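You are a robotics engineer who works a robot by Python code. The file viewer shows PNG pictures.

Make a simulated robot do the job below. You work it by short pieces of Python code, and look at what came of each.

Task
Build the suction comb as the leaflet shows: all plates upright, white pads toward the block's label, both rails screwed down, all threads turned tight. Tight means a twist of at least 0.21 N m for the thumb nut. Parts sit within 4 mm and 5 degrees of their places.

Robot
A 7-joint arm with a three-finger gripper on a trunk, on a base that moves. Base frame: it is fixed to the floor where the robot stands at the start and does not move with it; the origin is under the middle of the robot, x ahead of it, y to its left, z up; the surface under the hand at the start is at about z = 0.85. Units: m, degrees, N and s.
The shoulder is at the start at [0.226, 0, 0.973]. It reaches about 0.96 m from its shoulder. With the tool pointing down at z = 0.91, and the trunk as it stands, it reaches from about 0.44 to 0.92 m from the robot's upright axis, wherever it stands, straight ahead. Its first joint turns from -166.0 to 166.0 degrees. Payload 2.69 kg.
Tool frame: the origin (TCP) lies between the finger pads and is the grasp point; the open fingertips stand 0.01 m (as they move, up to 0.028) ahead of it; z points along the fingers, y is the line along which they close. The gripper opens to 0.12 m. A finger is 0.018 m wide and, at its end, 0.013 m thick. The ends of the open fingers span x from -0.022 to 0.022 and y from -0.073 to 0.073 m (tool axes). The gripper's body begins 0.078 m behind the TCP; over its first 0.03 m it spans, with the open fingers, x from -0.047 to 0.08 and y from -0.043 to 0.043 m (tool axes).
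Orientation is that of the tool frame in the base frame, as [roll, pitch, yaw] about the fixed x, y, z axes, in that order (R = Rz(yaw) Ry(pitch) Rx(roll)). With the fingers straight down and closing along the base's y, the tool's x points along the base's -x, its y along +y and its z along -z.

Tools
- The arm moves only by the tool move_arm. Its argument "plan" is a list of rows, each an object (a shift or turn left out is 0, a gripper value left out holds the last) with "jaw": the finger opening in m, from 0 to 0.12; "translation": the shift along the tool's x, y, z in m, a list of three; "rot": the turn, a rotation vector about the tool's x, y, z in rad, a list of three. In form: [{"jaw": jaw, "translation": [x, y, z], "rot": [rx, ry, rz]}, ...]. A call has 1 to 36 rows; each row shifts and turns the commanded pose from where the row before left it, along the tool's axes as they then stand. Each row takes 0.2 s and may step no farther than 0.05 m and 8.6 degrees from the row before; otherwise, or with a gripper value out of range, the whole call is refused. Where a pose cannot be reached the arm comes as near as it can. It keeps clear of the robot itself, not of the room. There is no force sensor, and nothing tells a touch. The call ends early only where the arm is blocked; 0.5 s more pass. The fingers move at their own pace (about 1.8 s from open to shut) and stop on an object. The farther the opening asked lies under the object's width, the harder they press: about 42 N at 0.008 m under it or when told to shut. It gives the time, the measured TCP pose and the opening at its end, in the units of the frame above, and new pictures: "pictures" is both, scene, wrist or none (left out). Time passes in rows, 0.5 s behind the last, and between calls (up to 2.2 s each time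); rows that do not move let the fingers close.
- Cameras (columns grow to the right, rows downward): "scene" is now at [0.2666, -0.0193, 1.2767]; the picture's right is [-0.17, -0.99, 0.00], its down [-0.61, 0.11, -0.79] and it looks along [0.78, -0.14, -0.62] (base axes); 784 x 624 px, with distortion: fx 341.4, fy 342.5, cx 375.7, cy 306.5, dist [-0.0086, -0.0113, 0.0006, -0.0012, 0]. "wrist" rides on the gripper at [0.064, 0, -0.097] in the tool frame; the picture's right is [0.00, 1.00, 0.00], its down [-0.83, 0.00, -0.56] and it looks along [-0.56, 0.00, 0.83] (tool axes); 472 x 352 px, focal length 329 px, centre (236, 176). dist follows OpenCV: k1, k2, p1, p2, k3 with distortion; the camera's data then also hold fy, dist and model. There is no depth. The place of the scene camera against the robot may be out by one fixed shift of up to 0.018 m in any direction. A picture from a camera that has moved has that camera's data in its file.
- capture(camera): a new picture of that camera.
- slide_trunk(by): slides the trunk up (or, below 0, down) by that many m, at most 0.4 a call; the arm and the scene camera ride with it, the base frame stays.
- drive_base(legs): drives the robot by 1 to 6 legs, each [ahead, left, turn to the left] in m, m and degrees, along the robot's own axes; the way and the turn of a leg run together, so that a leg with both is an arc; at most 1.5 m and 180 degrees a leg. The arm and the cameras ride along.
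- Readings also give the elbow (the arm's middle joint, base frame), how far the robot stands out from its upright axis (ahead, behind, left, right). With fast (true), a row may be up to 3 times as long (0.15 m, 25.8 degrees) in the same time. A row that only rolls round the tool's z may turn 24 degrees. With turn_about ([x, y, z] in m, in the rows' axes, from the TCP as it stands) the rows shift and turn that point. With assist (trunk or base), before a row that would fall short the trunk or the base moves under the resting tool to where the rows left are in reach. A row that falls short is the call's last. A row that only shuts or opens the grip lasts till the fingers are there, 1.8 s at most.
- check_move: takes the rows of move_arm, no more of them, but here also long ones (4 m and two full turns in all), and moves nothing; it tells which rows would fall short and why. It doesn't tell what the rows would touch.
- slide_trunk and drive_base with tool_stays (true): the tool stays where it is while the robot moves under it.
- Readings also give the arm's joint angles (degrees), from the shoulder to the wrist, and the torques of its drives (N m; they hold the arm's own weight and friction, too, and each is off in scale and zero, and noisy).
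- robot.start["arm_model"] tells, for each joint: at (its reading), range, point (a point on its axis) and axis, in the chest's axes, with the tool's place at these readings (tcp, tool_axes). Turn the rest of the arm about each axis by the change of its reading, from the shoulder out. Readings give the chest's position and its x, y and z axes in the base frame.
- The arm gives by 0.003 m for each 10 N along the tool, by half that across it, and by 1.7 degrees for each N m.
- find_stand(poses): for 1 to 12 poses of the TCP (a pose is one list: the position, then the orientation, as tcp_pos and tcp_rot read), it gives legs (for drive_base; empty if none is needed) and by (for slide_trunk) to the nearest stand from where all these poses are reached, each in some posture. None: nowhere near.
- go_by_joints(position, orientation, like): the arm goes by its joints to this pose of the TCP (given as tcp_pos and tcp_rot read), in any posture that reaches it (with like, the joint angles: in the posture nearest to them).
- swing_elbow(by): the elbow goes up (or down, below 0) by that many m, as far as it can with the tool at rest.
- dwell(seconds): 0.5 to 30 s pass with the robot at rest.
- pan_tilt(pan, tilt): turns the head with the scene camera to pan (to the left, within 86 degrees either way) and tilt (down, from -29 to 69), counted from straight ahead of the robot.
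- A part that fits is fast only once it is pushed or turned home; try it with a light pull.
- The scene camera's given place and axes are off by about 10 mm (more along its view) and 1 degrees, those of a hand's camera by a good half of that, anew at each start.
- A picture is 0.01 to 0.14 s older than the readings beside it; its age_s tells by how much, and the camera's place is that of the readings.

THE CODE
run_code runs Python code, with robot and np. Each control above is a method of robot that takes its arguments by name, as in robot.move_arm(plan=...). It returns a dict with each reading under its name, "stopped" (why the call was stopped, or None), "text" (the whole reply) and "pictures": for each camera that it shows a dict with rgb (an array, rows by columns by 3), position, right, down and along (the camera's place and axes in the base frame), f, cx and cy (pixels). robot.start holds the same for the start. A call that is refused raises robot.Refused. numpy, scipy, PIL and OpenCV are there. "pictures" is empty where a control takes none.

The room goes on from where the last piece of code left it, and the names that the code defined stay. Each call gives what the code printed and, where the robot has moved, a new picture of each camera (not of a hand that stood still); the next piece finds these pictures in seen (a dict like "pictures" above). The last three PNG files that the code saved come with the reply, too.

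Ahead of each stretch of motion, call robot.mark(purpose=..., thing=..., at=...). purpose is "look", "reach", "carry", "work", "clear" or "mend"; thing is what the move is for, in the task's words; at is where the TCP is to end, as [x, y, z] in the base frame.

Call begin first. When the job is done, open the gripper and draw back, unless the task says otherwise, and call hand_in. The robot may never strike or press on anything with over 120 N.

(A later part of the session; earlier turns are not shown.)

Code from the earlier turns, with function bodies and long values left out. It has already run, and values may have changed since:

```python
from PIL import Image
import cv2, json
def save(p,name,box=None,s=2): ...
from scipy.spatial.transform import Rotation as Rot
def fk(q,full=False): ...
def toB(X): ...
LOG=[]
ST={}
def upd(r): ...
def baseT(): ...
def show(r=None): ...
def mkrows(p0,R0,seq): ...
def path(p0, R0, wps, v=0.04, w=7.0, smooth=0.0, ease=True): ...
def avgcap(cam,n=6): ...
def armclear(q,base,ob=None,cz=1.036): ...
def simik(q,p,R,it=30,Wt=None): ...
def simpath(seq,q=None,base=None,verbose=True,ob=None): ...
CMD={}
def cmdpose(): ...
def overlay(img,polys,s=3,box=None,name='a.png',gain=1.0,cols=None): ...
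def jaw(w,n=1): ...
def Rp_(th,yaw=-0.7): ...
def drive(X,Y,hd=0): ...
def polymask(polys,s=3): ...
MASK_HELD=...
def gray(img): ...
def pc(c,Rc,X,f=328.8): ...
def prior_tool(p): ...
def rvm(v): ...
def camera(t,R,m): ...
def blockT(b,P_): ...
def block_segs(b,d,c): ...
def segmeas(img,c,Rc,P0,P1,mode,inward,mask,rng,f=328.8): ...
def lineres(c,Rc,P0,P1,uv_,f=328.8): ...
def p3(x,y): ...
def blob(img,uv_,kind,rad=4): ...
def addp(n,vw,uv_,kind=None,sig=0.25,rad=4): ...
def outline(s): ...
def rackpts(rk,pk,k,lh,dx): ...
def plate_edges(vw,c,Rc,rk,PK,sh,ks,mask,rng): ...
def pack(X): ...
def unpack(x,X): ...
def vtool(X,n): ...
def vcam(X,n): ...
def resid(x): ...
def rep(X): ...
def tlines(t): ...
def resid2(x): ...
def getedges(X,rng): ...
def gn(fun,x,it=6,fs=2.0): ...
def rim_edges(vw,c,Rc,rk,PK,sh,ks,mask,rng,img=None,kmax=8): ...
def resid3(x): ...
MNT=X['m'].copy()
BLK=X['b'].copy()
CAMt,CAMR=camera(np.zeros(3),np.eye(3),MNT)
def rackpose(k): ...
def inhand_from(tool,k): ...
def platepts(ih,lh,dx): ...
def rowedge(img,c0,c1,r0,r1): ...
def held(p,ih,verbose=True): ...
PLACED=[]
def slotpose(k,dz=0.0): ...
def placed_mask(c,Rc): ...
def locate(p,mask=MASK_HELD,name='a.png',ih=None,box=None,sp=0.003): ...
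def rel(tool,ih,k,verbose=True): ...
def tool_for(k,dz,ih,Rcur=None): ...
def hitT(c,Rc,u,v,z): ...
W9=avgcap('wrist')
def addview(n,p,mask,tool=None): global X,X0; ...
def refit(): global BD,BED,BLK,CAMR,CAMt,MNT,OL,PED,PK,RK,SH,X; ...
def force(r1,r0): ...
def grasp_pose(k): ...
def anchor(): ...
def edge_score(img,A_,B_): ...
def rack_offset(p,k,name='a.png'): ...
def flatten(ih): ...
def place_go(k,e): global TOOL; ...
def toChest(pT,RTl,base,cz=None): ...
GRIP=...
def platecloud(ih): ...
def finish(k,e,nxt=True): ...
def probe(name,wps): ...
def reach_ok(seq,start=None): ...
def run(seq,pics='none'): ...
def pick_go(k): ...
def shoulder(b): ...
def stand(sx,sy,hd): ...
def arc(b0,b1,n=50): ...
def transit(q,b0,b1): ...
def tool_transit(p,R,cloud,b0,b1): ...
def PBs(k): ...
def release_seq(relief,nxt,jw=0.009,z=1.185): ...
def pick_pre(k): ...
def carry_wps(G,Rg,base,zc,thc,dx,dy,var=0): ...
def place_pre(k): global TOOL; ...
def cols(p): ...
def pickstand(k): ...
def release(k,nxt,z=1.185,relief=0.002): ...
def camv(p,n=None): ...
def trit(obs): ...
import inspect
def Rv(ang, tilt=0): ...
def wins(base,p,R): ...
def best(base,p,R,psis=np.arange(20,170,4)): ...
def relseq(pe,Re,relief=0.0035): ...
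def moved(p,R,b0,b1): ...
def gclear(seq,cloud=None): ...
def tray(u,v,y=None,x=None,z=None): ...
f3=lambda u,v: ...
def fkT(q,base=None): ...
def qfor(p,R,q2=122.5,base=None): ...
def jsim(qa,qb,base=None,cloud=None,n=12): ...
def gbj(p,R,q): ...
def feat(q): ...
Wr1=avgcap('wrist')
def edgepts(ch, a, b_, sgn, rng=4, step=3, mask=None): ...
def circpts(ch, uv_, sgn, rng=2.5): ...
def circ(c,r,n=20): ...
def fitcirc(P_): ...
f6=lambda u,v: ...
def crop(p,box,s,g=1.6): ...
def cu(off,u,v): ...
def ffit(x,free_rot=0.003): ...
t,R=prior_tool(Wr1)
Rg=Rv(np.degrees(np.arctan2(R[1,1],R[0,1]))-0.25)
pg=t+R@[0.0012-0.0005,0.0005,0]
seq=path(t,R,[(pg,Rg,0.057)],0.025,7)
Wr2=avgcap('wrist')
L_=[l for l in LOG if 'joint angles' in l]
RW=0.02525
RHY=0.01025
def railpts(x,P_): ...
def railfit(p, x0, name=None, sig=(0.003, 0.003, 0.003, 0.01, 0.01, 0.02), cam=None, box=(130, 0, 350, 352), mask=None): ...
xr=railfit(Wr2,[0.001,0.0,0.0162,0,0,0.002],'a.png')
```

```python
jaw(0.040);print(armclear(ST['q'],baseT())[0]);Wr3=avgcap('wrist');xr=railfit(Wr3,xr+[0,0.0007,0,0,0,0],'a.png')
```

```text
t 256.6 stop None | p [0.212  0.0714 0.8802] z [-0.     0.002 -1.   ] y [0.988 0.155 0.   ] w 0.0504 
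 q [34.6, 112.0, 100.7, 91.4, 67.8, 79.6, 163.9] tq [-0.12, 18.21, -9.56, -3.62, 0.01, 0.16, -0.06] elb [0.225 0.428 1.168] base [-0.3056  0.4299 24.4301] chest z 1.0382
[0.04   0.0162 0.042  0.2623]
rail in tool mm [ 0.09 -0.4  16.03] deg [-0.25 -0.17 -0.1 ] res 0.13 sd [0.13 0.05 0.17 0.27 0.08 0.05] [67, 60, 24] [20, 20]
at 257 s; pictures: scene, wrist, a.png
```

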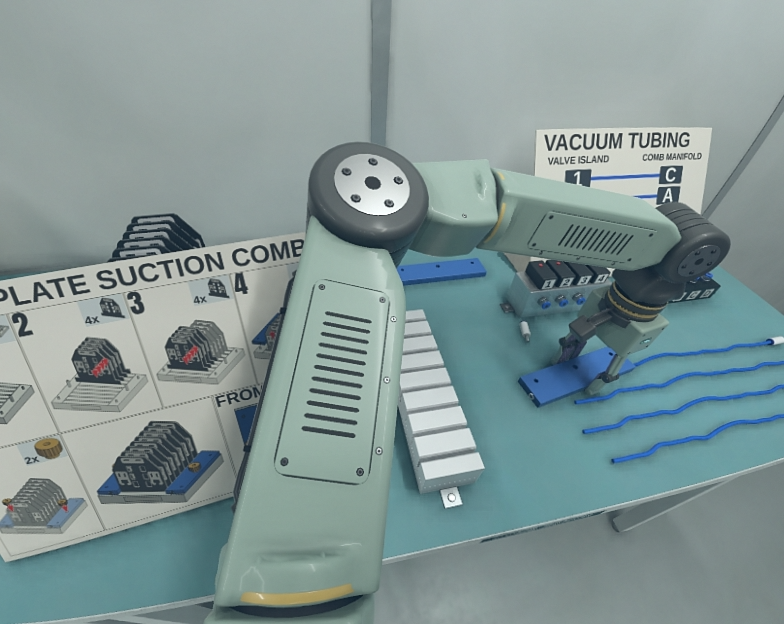

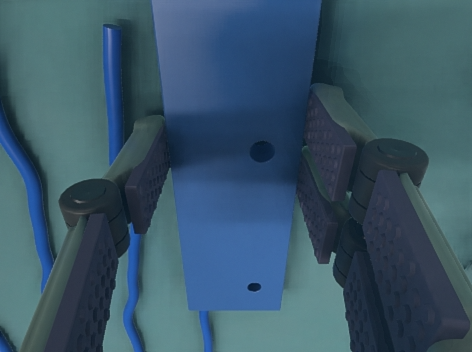

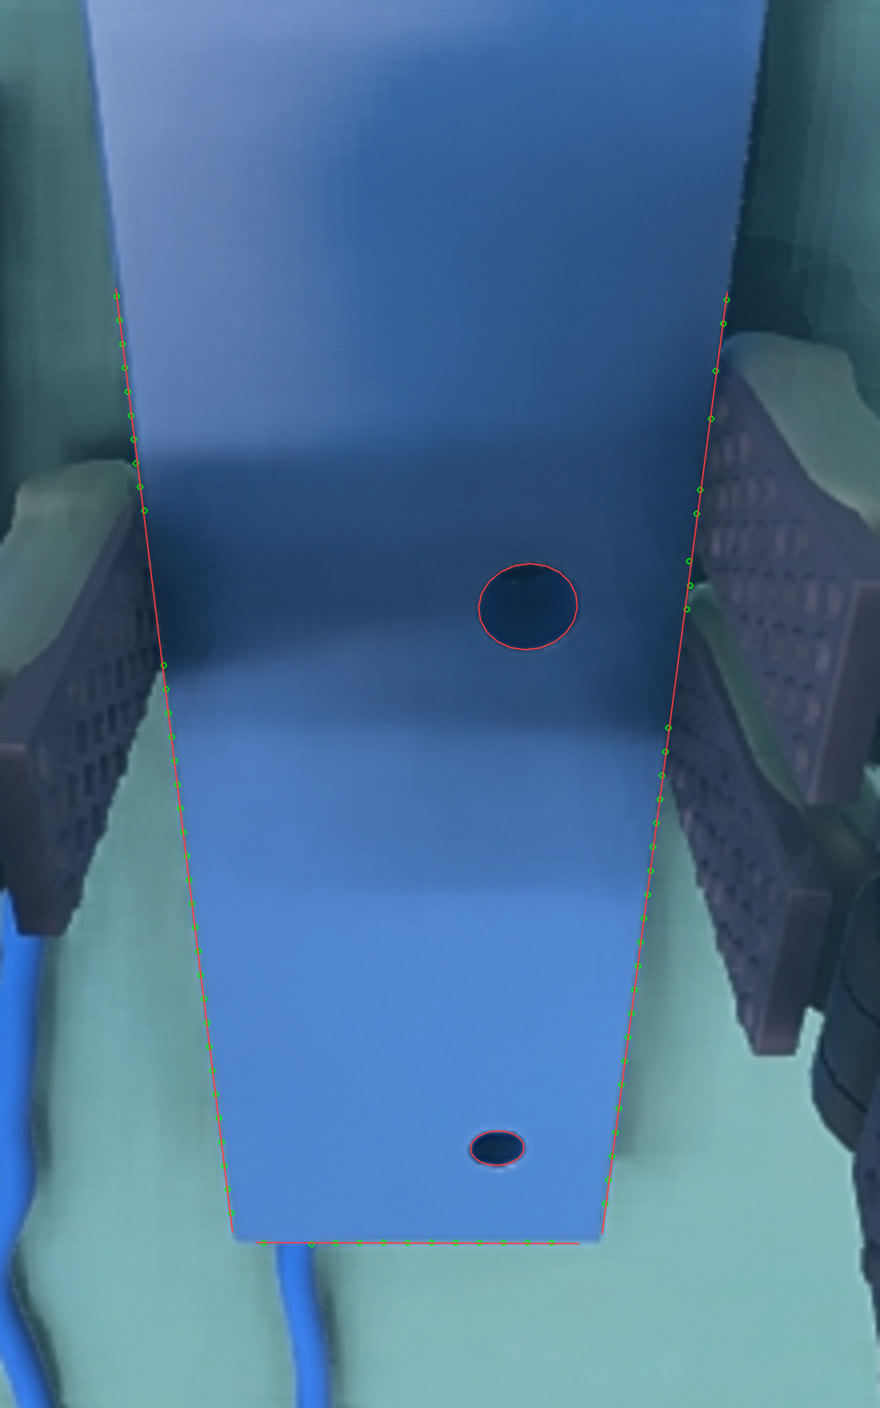

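```python
RAILC=np.array([[x,y,z] for x in np.linspace(-.104,.104,7) for y in (-.025,.025) for z in (.016,.03)]);GR=np.vstack([GRIP,RAILC])
p0,R0=cmdpose()
seq=path(p0,R0,[(p0+[0,0,0.035],R0),(np.array([0.225,0.085,1.06]),Rv(30))],0.04,7,0.6);simpath(seq);print(gclear(seq,GR))
robot.mark(purpose="carry", thing="rail", at=[float(x) for x in toB(np.array([0.4726,0.8277,0.912]))])
rows=mkrows(p0,R0,seq);assert reach_ok(seq)
r=upd(robot.move_arm(plan=rows,pictures='none'));CMD['p'],CMD['R']=seq[-1][:2];show();print(armclear(ST['q'],baseT())[0])
Wr4=avgcap('wrist');xr=railfit(Wr4,xr,'a.png')
```

```text
0 [0.212 0.072 0.899] [ 34. 113.  99.  90.  66.  81. 164.] err 0.0000 E [0.221 0.431 1.173] [0.046 0.022 0.048 0.269]
1 [0.214 0.074 0.935] [ 34. 116.  97.  89.  64.  84. 163.] err 0.0000 E [0.214 0.435 1.19 ] [0.06  0.034 0.062 0.285]
2 [0.217 0.077 0.971] [ 33. 119.  96.  87.  61.  87. 160.] err 0.0000 E [0.207 0.439 1.207] [0.076 0.048 0.078 0.3  ]
3 [0.22  0.08  1.006] [ 33. 122.  94.  84.  58.  90. 157.] err 0.0000 E [0.198 0.441 1.222] [0.092 0.064 0.094 0.314]
4 [0.223 0.083 1.042] [ 33. 124.  93.  80.  56.  93. 153.] err 0.0000 E [0.189 0.441 1.236] [0.108 0.08  0.11  0.328]
5 [0.225 0.085 1.06 ] [ 34. 124.  91.  78.  56.  96. 151.] err 0.0000 E [0.188 0.44  1.237] [0.11  0.081 0.112 0.336]
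0.20777382618800938
t 258.4 stop None | p [0.2256 0.085  1.0582] z [-0.003 -0.002 -1.   ] y [ 0.866  0.5   -0.003] w 0.0504 
 q [34.1, 116.6, 82.0, 78.4, 64.9, 102.1, 147.4] tq [0.17, 19.0, -10.15, -3.92, 0.01, 0.05, 0.04] elb [0.208 0.434 1.202] base [-0.3056  0.4299 24.4301] chest z 1.0381
[0.072  0.0479 0.074  0.3364]
rail in tool mm [-0.06 -0.35 16.25] deg [ 0.34 -0.27 -0.08] res 0.16 sd [0.14 0.04 0.16 0.29 0.08 0.05] [71, 77, 25] [20, 20]
at 258 s; pictures: scene, wrist, a.png
```

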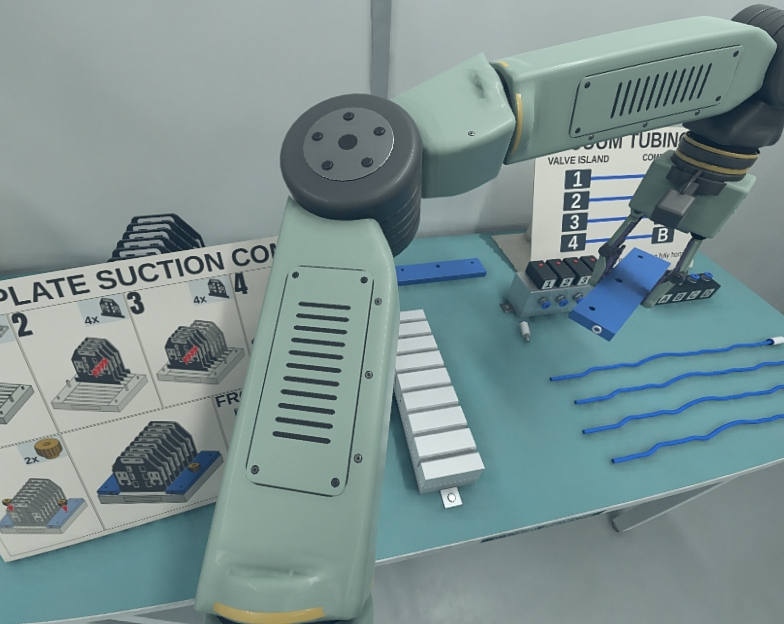

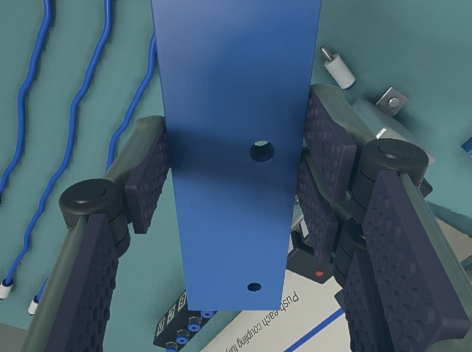

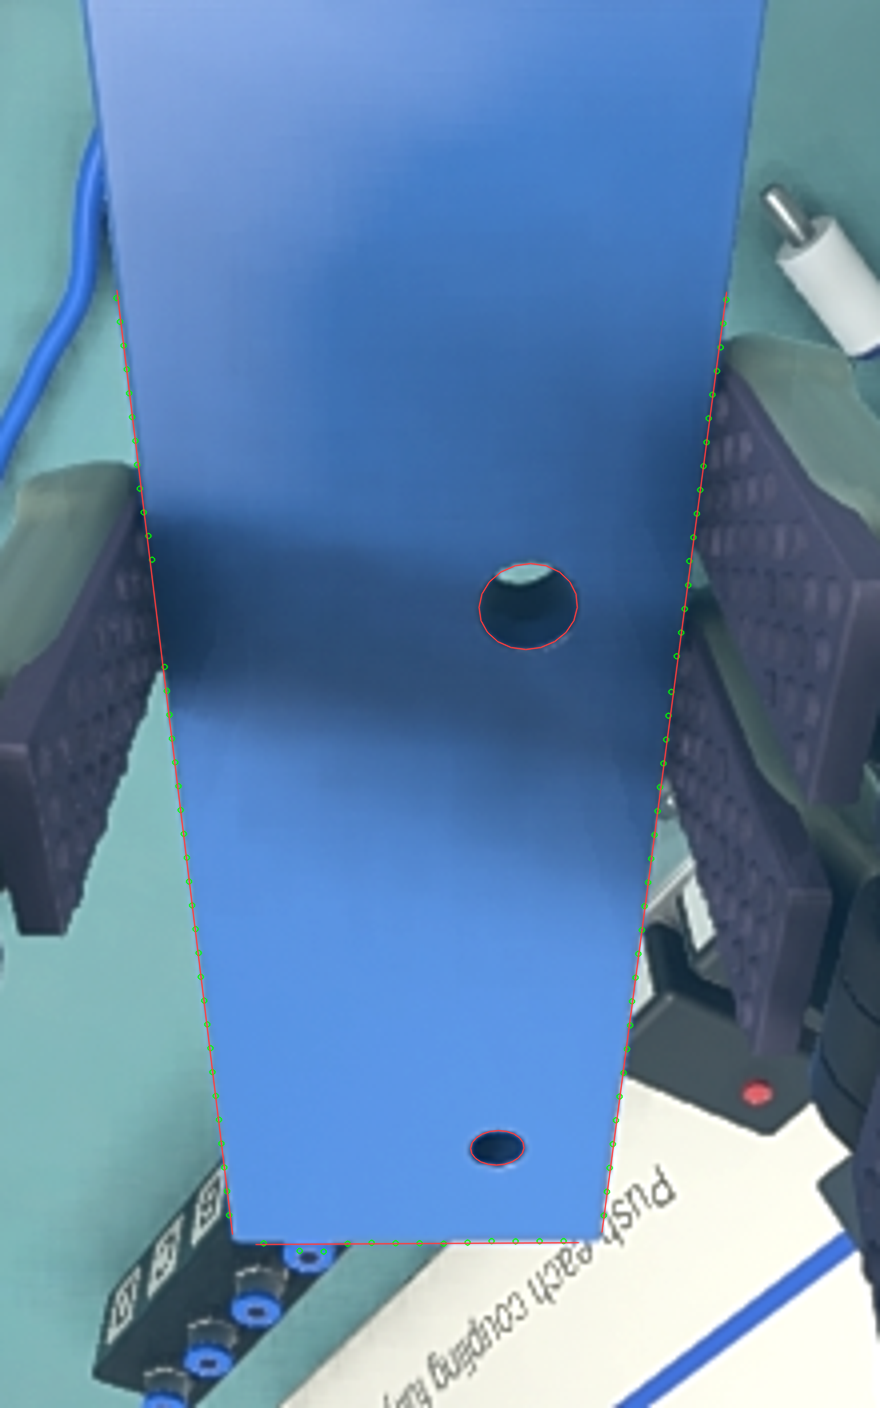

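```python
p0,R0=cmdpose();B2=stand(-0.10,0.89,25);b=baseT()
pe,Re=moved(np.array([0.475,0.90,1.15]),Rv(89.6),B2,b)
seq=path(p0,R0,[(np.array([0.38,0.22,1.14]),Rv(55)),(pe,Re)],0.045,7,2.0);q,mc,me=simpath(seq);print(gclear(seq,GR),transit(q,b,B2),tool_transit(pe,Re,GR,b,B2))
s2=path(np.array([0.475,0.90,1.15]),Rv(89.6),[(np.array([0.4726,0.87,0.96]),Rv(89.6)),(np.array([0.4726,0.828,0.95]),Rv(89.6)),(np.array([0.4726,0.828,0.911]),Rv(89.6))]);simpath(s2,q,B2)
```

```text
0 [0.24  0.098 1.068] [ 32. 117.  82.  77.  65. 103. 147.] err 0.0000 E [0.209 0.445 1.205] [0.072 0.046 0.074 0.327]
1 [0.269 0.123 1.083] [ 29. 118.  81.  76.  64. 105. 147.] err 0.0000 E [0.21  0.464 1.211] [0.074 0.047 0.076 0.309]
2 [0.298 0.149 1.098] [ 26. 119.  81.  73.  64. 106. 148.] err 0.0000 E [0.21  0.48  1.216] [0.077 0.049 0.079 0.291]
3 [0.327 0.175 1.112] [ 23. 120.  81.  69.  64. 108. 149.] err 0.0000 E [0.209 0.493 1.221] [0.08  0.052 0.082 0.276]
4 [0.352 0.204 1.124] [ 21. 121.  81.  67.  64. 109. 149.] err 0.0000 E [0.207 0.507 1.224] [0.083 0.054 0.085 0.261]
5 [0.374 0.236 1.133] [ 18. 121.  81.  65.  64. 110. 149.] err 0.0000 E [0.206 0.524 1.227] [0.085 0.056 0.087 0.247]
6 [0.392 0.27  1.139] [ 14. 122.  80.  64.  64. 111. 149.] err 0.0000 E [0.204 0.544 1.229] [0.087 0.058 0.089 0.231]
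7 [0.407 0.308 1.143] [ 10. 122.  80.  64.  64. 111. 148.] err 0.0000 E [0.2   0.567 1.231] [0.088 0.059 0.09  0.216]
8 [0.419 0.348 1.144] [  5. 122.  79.  65.  64. 112. 148.] err 0.0000 E [0.196 0.592 1.231] [0.09  0.061 0.092 0.202]
9 [0.431 0.388 1.145] [  1. 122.  79.  64.  64. 112. 148.] err 0.0000 E [0.19  0.613 1.231] [0.092 0.063 0.093 0.195]
10 [0.443 0.427 1.147] [ -3. 122.  79.  63.  65. 112. 148.] err 0.0000 E [0.184 0.631 1.23 ] [0.094 0.065 0.094 0.194]
11 [0.456 0.467 1.148] [ -6. 121.  80.  60.  66. 113. 149.] err 0.0000 E [0.179 0.645 1.229] [0.095 0.067 0.094 0.201]
12 [0.468 0.507 1.149] [ -7. 121.  81.  57.  67. 113. 151.] err 0.0000 E [0.176 0.654 1.228] [0.096 0.067 0.093 0.212]
13 [0.474 0.527 1.15 ] [ -8. 121.  82.  55.  68. 114. 152.] err 0.0000 E [0.175 0.658 1.227] [0.095 0.067 0.093 0.218]
0.04503312848649871 [0.08   0.0514 0.0805 0.2179] 0.075676055699413
0 [0.475 0.897 1.131] [-10. 120.  81.  59.  67. 112. 150.] err 0.0000 E [0.175 1.038 1.219] [0.136 0.127 0.126 0.217]
1 [0.474 0.891 1.092] [-12. 117.  82.  66.  68. 108. 146.] err 0.0000 E [0.175 1.054 1.204] [0.141 0.135 0.117 0.197]
2 [0.474 0.885 1.053] [-14. 114.  83.  71.  69. 104. 144.] err 0.0000 E [0.177 1.066 1.188] [0.143 0.141 0.105 0.182]
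3 [0.473 0.879 1.014] [-15. 112.  84.  76.  70. 100. 141.] err 0.0000 E [0.179 1.075 1.172] [0.143 0.146 0.092 0.173]
4 [0.473 0.872 0.976] [-15. 109.  86.  80.  72.  97. 139.] err 0.0000 E [0.183 1.082 1.155] [0.141 0.15  0.079 0.164]
5 [0.473 0.847 0.955] [-13. 108.  88.  81.  73.  95. 136.] err 0.0000 E [0.192 1.072 1.146] [0.129 0.137 0.063 0.159]
6 [0.473 0.828 0.931] [-11. 106.  89.  82.  74.  93. 134.] err 0.0000 E [0.201 1.065 1.136] [0.119 0.127 0.051 0.157]
7 [0.473 0.828 0.911] [-11. 105.  90.  83.  75.  91. 134.] err 0.0000 E [0.202 1.067 1.127] [0.119 0.128 0.05  0.157]
at 258 s; pictures: none, as the robot has not moved
```

```python
run(seq);tr=transit(ST['q'],baseT(),B2);print(tr)
if tr.min()>0.04:
    drive(*B2);anchor();r=upd(robot.pan_tilt(pan=-25,tilt=45)) if False else None
Wr5=avgcap('wrist');save(Wr5,'a.png',None,3);print(shoulder(baseT()))
```

```text
t 261.6 stop None | p [0.4759 0.5265 1.1467] z [-0.009  0.    -1.   ] y [ 0.02  1.   -0.  ] w 0.0504 
 q [-7.8, 120.7, 81.5, 54.9, 67.8, 113.7, 151.7] tq [-0.2, 21.54, -8.46, -2.82, -0.1, 0.04, -0.03] elb [0.179 0.656 1.225] base [-0.3056  0.4299 24.4301] chest z 1.0381
 err mm [ 1.9 -0.6 -3.3] deg [ 0.01  0.5  -0.2 ] rows 14 []
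[0.0768 0.0483 0.0774 0.2159]
t 264.8 stop None | p [0.4812 0.8833 1.1464] z [-0.005  0.    -1.   ] y [ 0.013  1.    -0.   ] w 0.0504 
 q [-7.7, 120.7, 81.6, 54.7, 67.8, 113.7, 151.8] tq [0.11, 22.18, -8.0, -3.16, 0.0, 0.2, -0.02] elb [0.182 1.013 1.226] base [-0.2965  0.7818 25.1301] chest z 1.0388
[]
 err mm [-0.4 -5.1 -3.6] deg [ 0.   0.3 -0.5]
[-0.0933  0.8771]
at 265 s; pictures: scene, wrist, a.png
```

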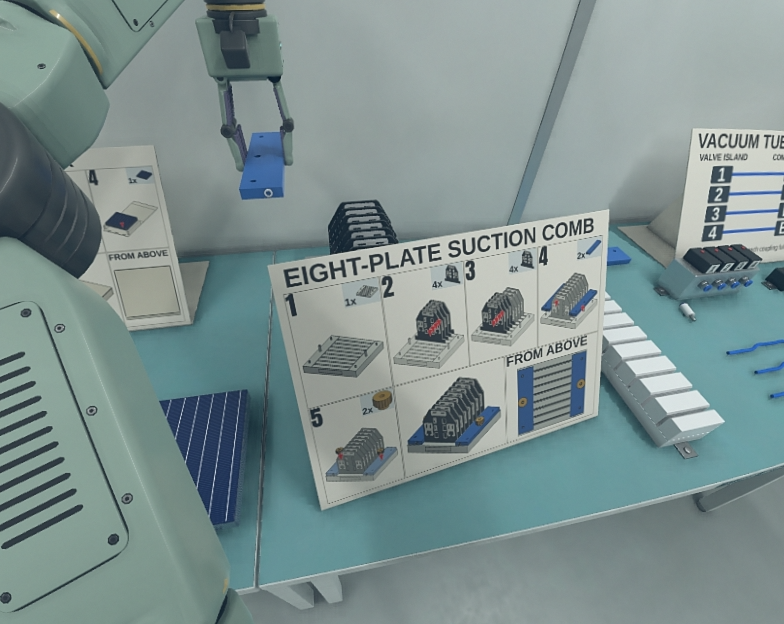

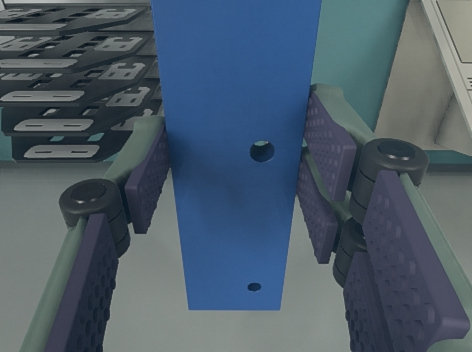

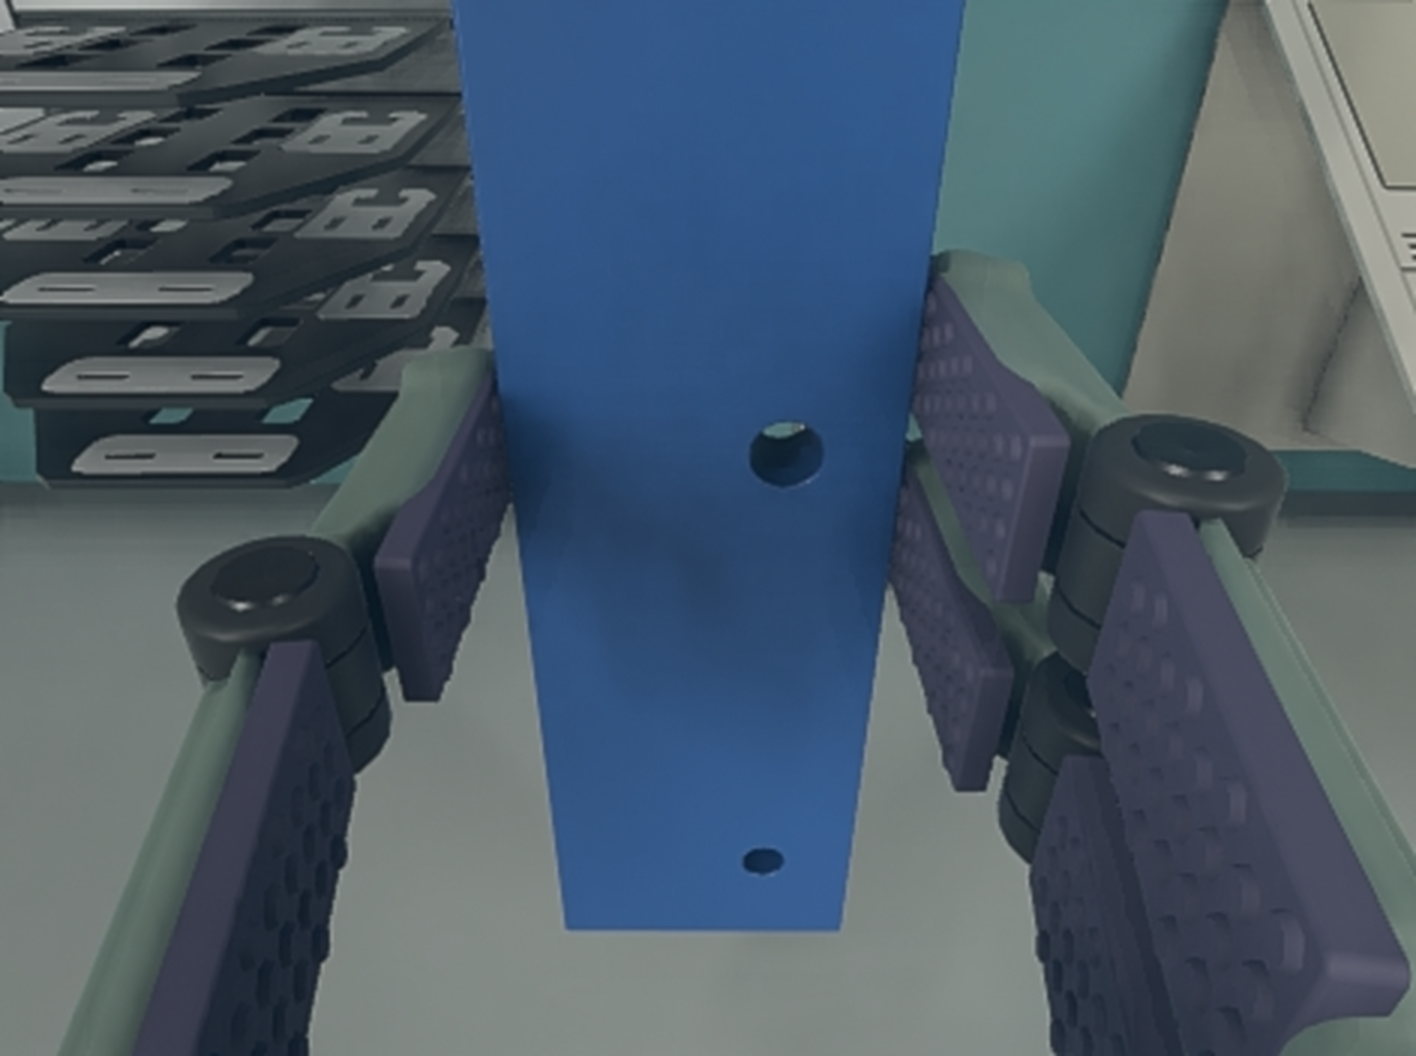

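```python
def studview(p,tl,sy,box,s=10):
    c,Rc=camera(*tl,MNT);pl_=[];cols=[]
    for h,col in ((0,(0,255,0)),(0.010,(255,255,0)),(0.020,(255,0,255)),(0.030,(255,60,60))):
        pl_.append(pc(c,Rc,blockT(BLK,circ([0,sy*0.1,h],0.0035)[list(range(20))+[0]])));cols.append(col)
    for sx in (-1,1):
        for h,col in ((0,(0,255,0)),(0.010,(255,255,0))):
            pl_.append(pc(c,Rc,blockT(BLK,circ([sx*.08,sy*0.1,h],0.0025)[list(range(20))+[0]])));cols.append(col)
    return overlay(p['rgb'],pl_,s,box,None,1.0,cols),overlay(p['rgb'],[],s,box,None,1.0)
PL_=list(PLACED);PLACED[:]=[]
tl9=locate(W9,MASK_HELD,None);PLACED[:]=PL_
a,b_=studview(W9,tl9,-1,(305,25,435,85),14);Image.fromarray(np.vstack([a,b_])).save('a.png')
```

```text
locate: d mm [-0.66 -0.28 -0.29] deg [-0.18  0.05 -0.03] n 706 med px 0.1 sd mm [0.16 0.2  0.19]
at 265 s; pictures: a.png
```

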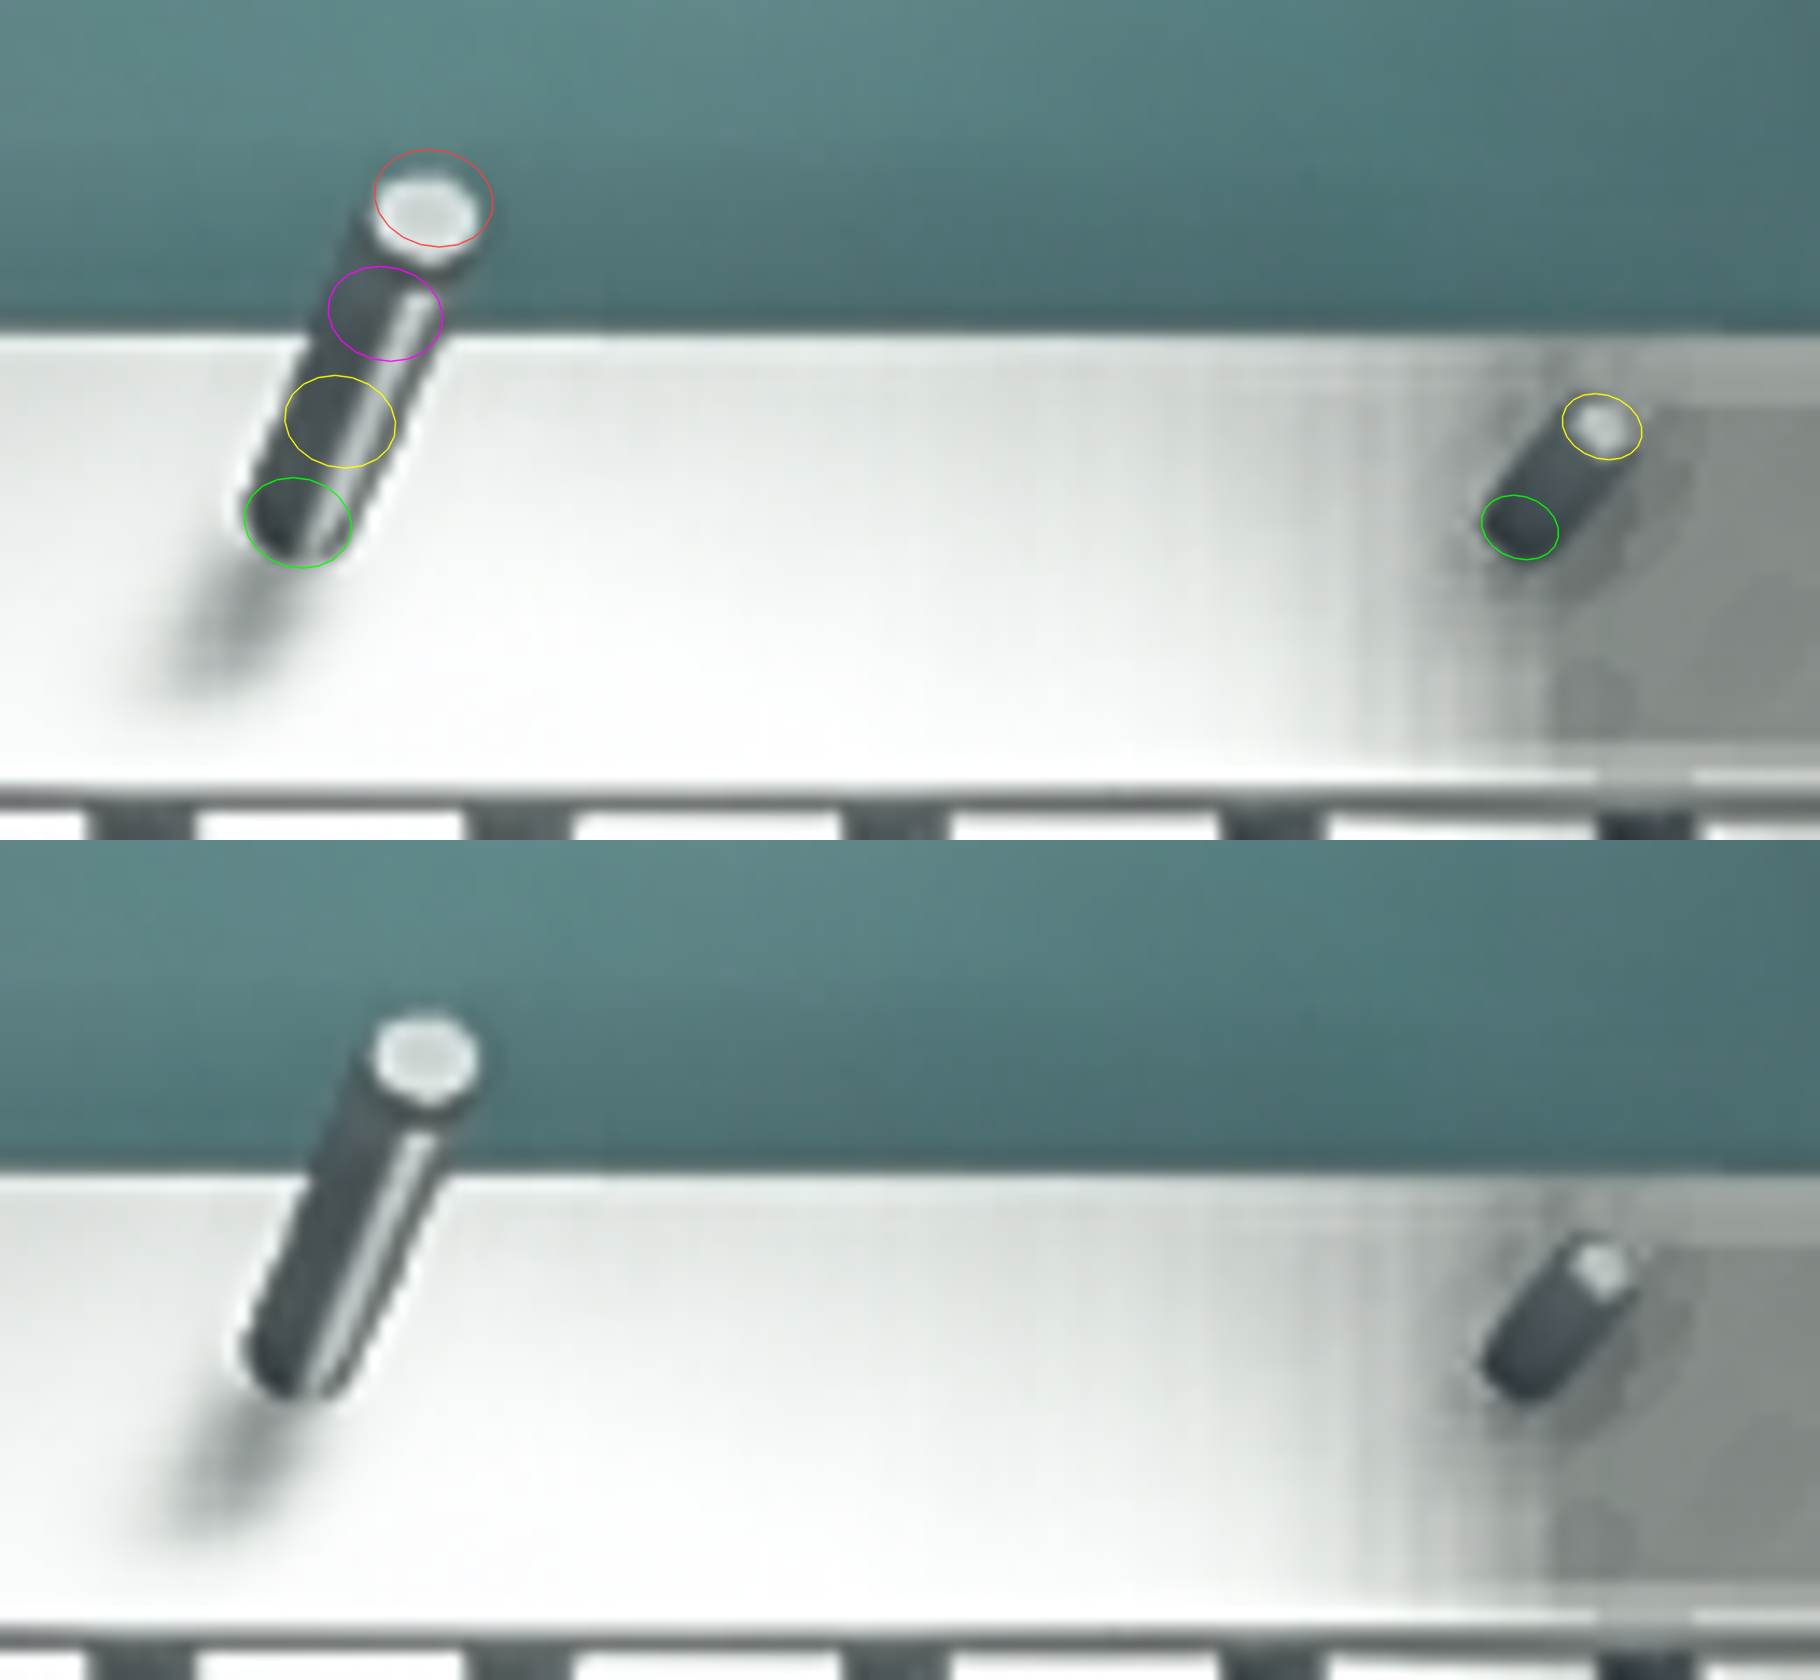

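```python
YB=np.degrees(BLK[3]);RL=Rv(90+YB,1.5)
def railtarget(xr,side,h,dy=0.0,Rt=None):
    # TCP for the rail's centre hole on the stud, rail bottom h above the block top
    Rt=Rv(90*side+YB,1.5) if Rt is None else Rt
    hb=railpts(xr,[0,RHY,0.0132])[0];return blockT(BLK,np.array([[0,side*(0.100+dy),h]]))[0]-Rt@hb,Rt
pp,_=railtarget(xr,1,0.036,0.064);print(pp)
seq=path(*cmdpose(),[(pp,RL)],0.04,7);simpath(seq);print(gclear(seq,GR))
run(seq);Wr6=avgcap('wrist');save(Wr6,'a.png',None,3)
```

```text
[0.4729 0.8931 0.9481]
0 [0.481 0.884 1.127] [-10. 119.  81.  60.  67. 111. 150.] err 0.0000 E [0.182 1.028 1.216] [0.123 0.115 0.116 0.22 ]
1 [0.479 0.886 1.087] [-13. 116.  81.  67.  68. 107. 147.] err 0.0000 E [0.179 1.05  1.2  ] [0.133 0.128 0.111 0.194]
2 [0.477 0.888 1.047] [-16. 113.  82.  73.  69. 103. 145.] err 0.0000 E [0.177 1.067 1.183] [0.139 0.141 0.104 0.173]
3 [0.475 0.89  1.008] [-18. 110.  83.  78.  70. 100. 143.] err 0.0000 E [0.176 1.082 1.165] [0.142 0.153 0.095 0.157]
4 [0.474 0.892 0.968] [-20. 107.  85.  82.  72.  96. 142.] err 0.0000 E [0.175 1.094 1.147] [0.143 0.162 0.088 0.145]
5 [0.473 0.893 0.948] [-20. 106.  86.  83.  73.  94. 141.] err 0.0000 E [0.174 1.099 1.137] [0.144 0.166 0.086 0.139]
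0.11965536788808975
t 266.3 stop None | p [0.4724 0.8942 0.9534] z [-0.    -0.023 -1.   ] y [ 0.003  1.    -0.023] w 0.0504 
 q [-20.2, 105.9, 85.3, 82.6, 73.7, 95.7, 141.5] tq [0.49, 20.62, -11.27, -2.76, -0.14, 0.19, 0.03] elb [0.171 1.097 1.139] base [-0.2965  0.7821 25.1301] chest z 1.0388
 err mm [-0.5  1.1  5.3] deg [ 0.2  -0.    0.22] rows 6 []
at 266 s; pictures: scene, wrist, a.png
```

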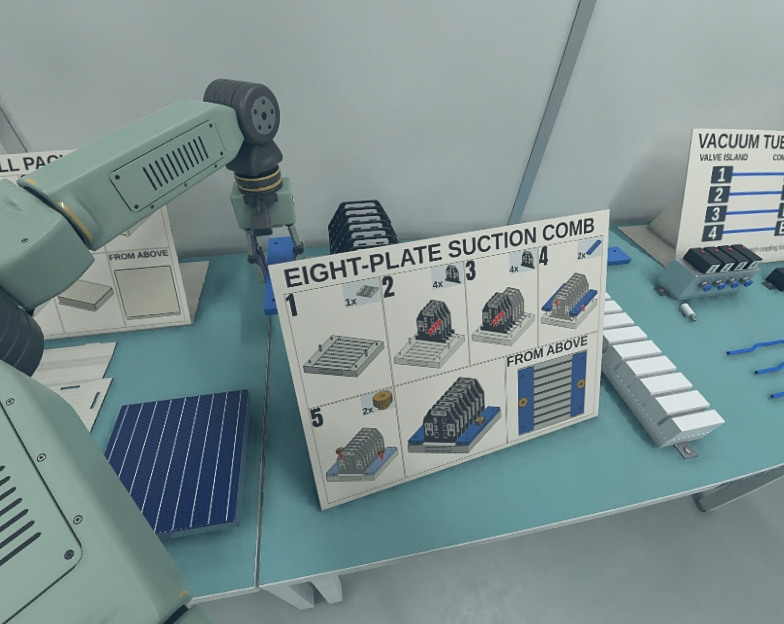

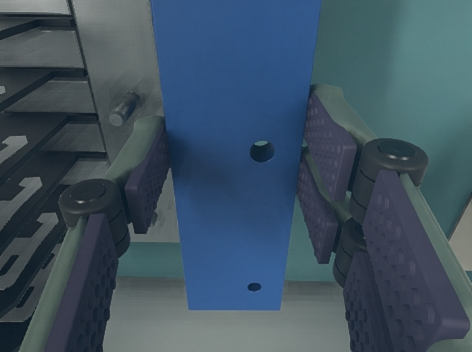

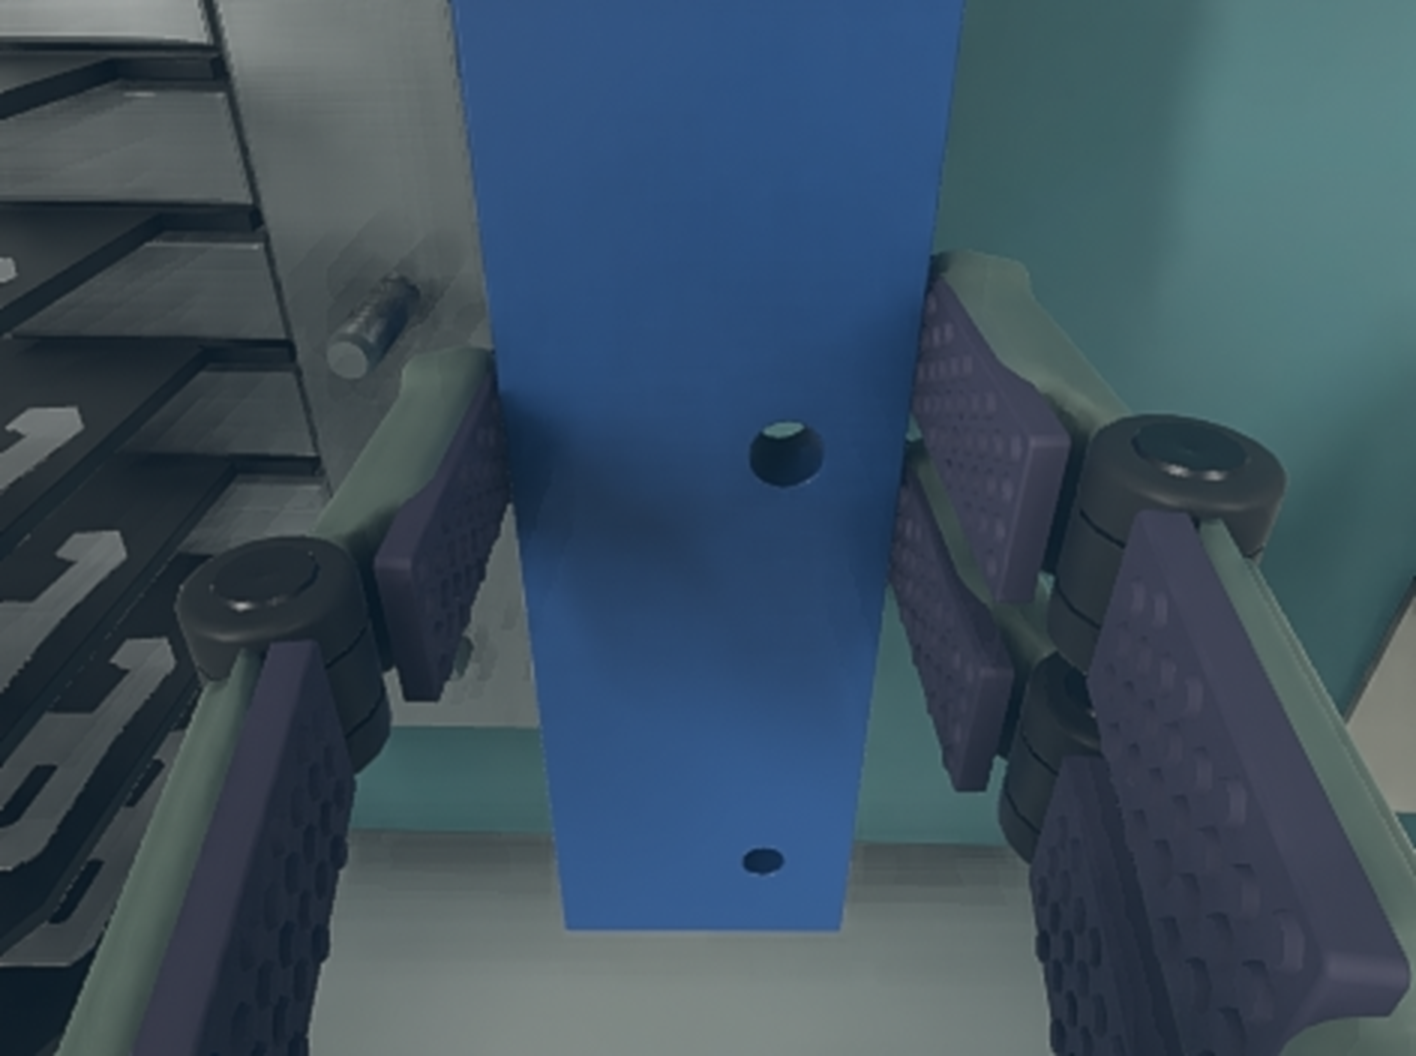

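```python
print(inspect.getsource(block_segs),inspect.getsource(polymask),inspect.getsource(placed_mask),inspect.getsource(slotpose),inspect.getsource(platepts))
MASK_RAIL=np.zeros((352,472),np.uint8)
for poly in ([(147,0),(325,0),(316,80),(346,82),(380,133),(432,145),(432,180),(472,250),(472,352),(340,352),(328,270),(305,262),(290,262),(283,314),(185,314),(167,175),(150,236),(133,236),(133,250),(121,262),(116,352),(10,352),(60,222),(55,195),(100,172),(130,118),(160,112)],):
    cv2.fillPoly(MASK_RAIL,[np.array(poly,np.int32)],1)
MASK_RAIL=MASK_RAIL.astype(bool)
tl=locate(Wr6,MASK_RAIL,'a.png')
a,b_=studview(Wr6,tl,1,(60,60,190,250),7);Image.fromarray(np.hstack([a,b_])).save('b.png')
xr=railfit(Wr6,xr)
```

```text
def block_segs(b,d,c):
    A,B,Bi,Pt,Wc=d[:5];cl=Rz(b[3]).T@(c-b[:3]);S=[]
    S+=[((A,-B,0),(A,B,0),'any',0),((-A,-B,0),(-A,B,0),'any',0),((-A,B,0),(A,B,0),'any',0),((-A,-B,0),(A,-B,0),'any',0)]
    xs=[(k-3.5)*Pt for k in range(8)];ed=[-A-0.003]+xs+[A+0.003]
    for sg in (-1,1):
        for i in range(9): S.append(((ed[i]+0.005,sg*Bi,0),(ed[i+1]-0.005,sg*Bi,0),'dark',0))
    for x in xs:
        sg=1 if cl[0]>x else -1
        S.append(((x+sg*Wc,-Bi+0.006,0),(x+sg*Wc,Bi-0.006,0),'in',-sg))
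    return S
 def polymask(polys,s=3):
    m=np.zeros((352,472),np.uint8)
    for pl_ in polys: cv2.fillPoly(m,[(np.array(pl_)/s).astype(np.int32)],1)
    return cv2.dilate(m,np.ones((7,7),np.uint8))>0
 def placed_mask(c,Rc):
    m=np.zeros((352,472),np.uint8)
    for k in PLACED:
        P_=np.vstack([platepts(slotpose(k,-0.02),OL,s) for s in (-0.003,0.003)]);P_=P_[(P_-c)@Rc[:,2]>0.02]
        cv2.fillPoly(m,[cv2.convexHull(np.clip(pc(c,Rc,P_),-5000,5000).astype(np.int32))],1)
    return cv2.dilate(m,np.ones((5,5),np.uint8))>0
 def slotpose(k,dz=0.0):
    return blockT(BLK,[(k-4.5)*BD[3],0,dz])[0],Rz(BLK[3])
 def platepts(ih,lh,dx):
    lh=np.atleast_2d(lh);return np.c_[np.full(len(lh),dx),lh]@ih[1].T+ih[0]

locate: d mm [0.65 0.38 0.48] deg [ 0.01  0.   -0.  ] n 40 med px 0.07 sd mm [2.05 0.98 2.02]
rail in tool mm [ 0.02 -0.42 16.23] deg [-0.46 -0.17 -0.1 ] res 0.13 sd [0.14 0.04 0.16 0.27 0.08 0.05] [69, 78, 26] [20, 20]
at 266 s; pictures: a.png, b.png
```

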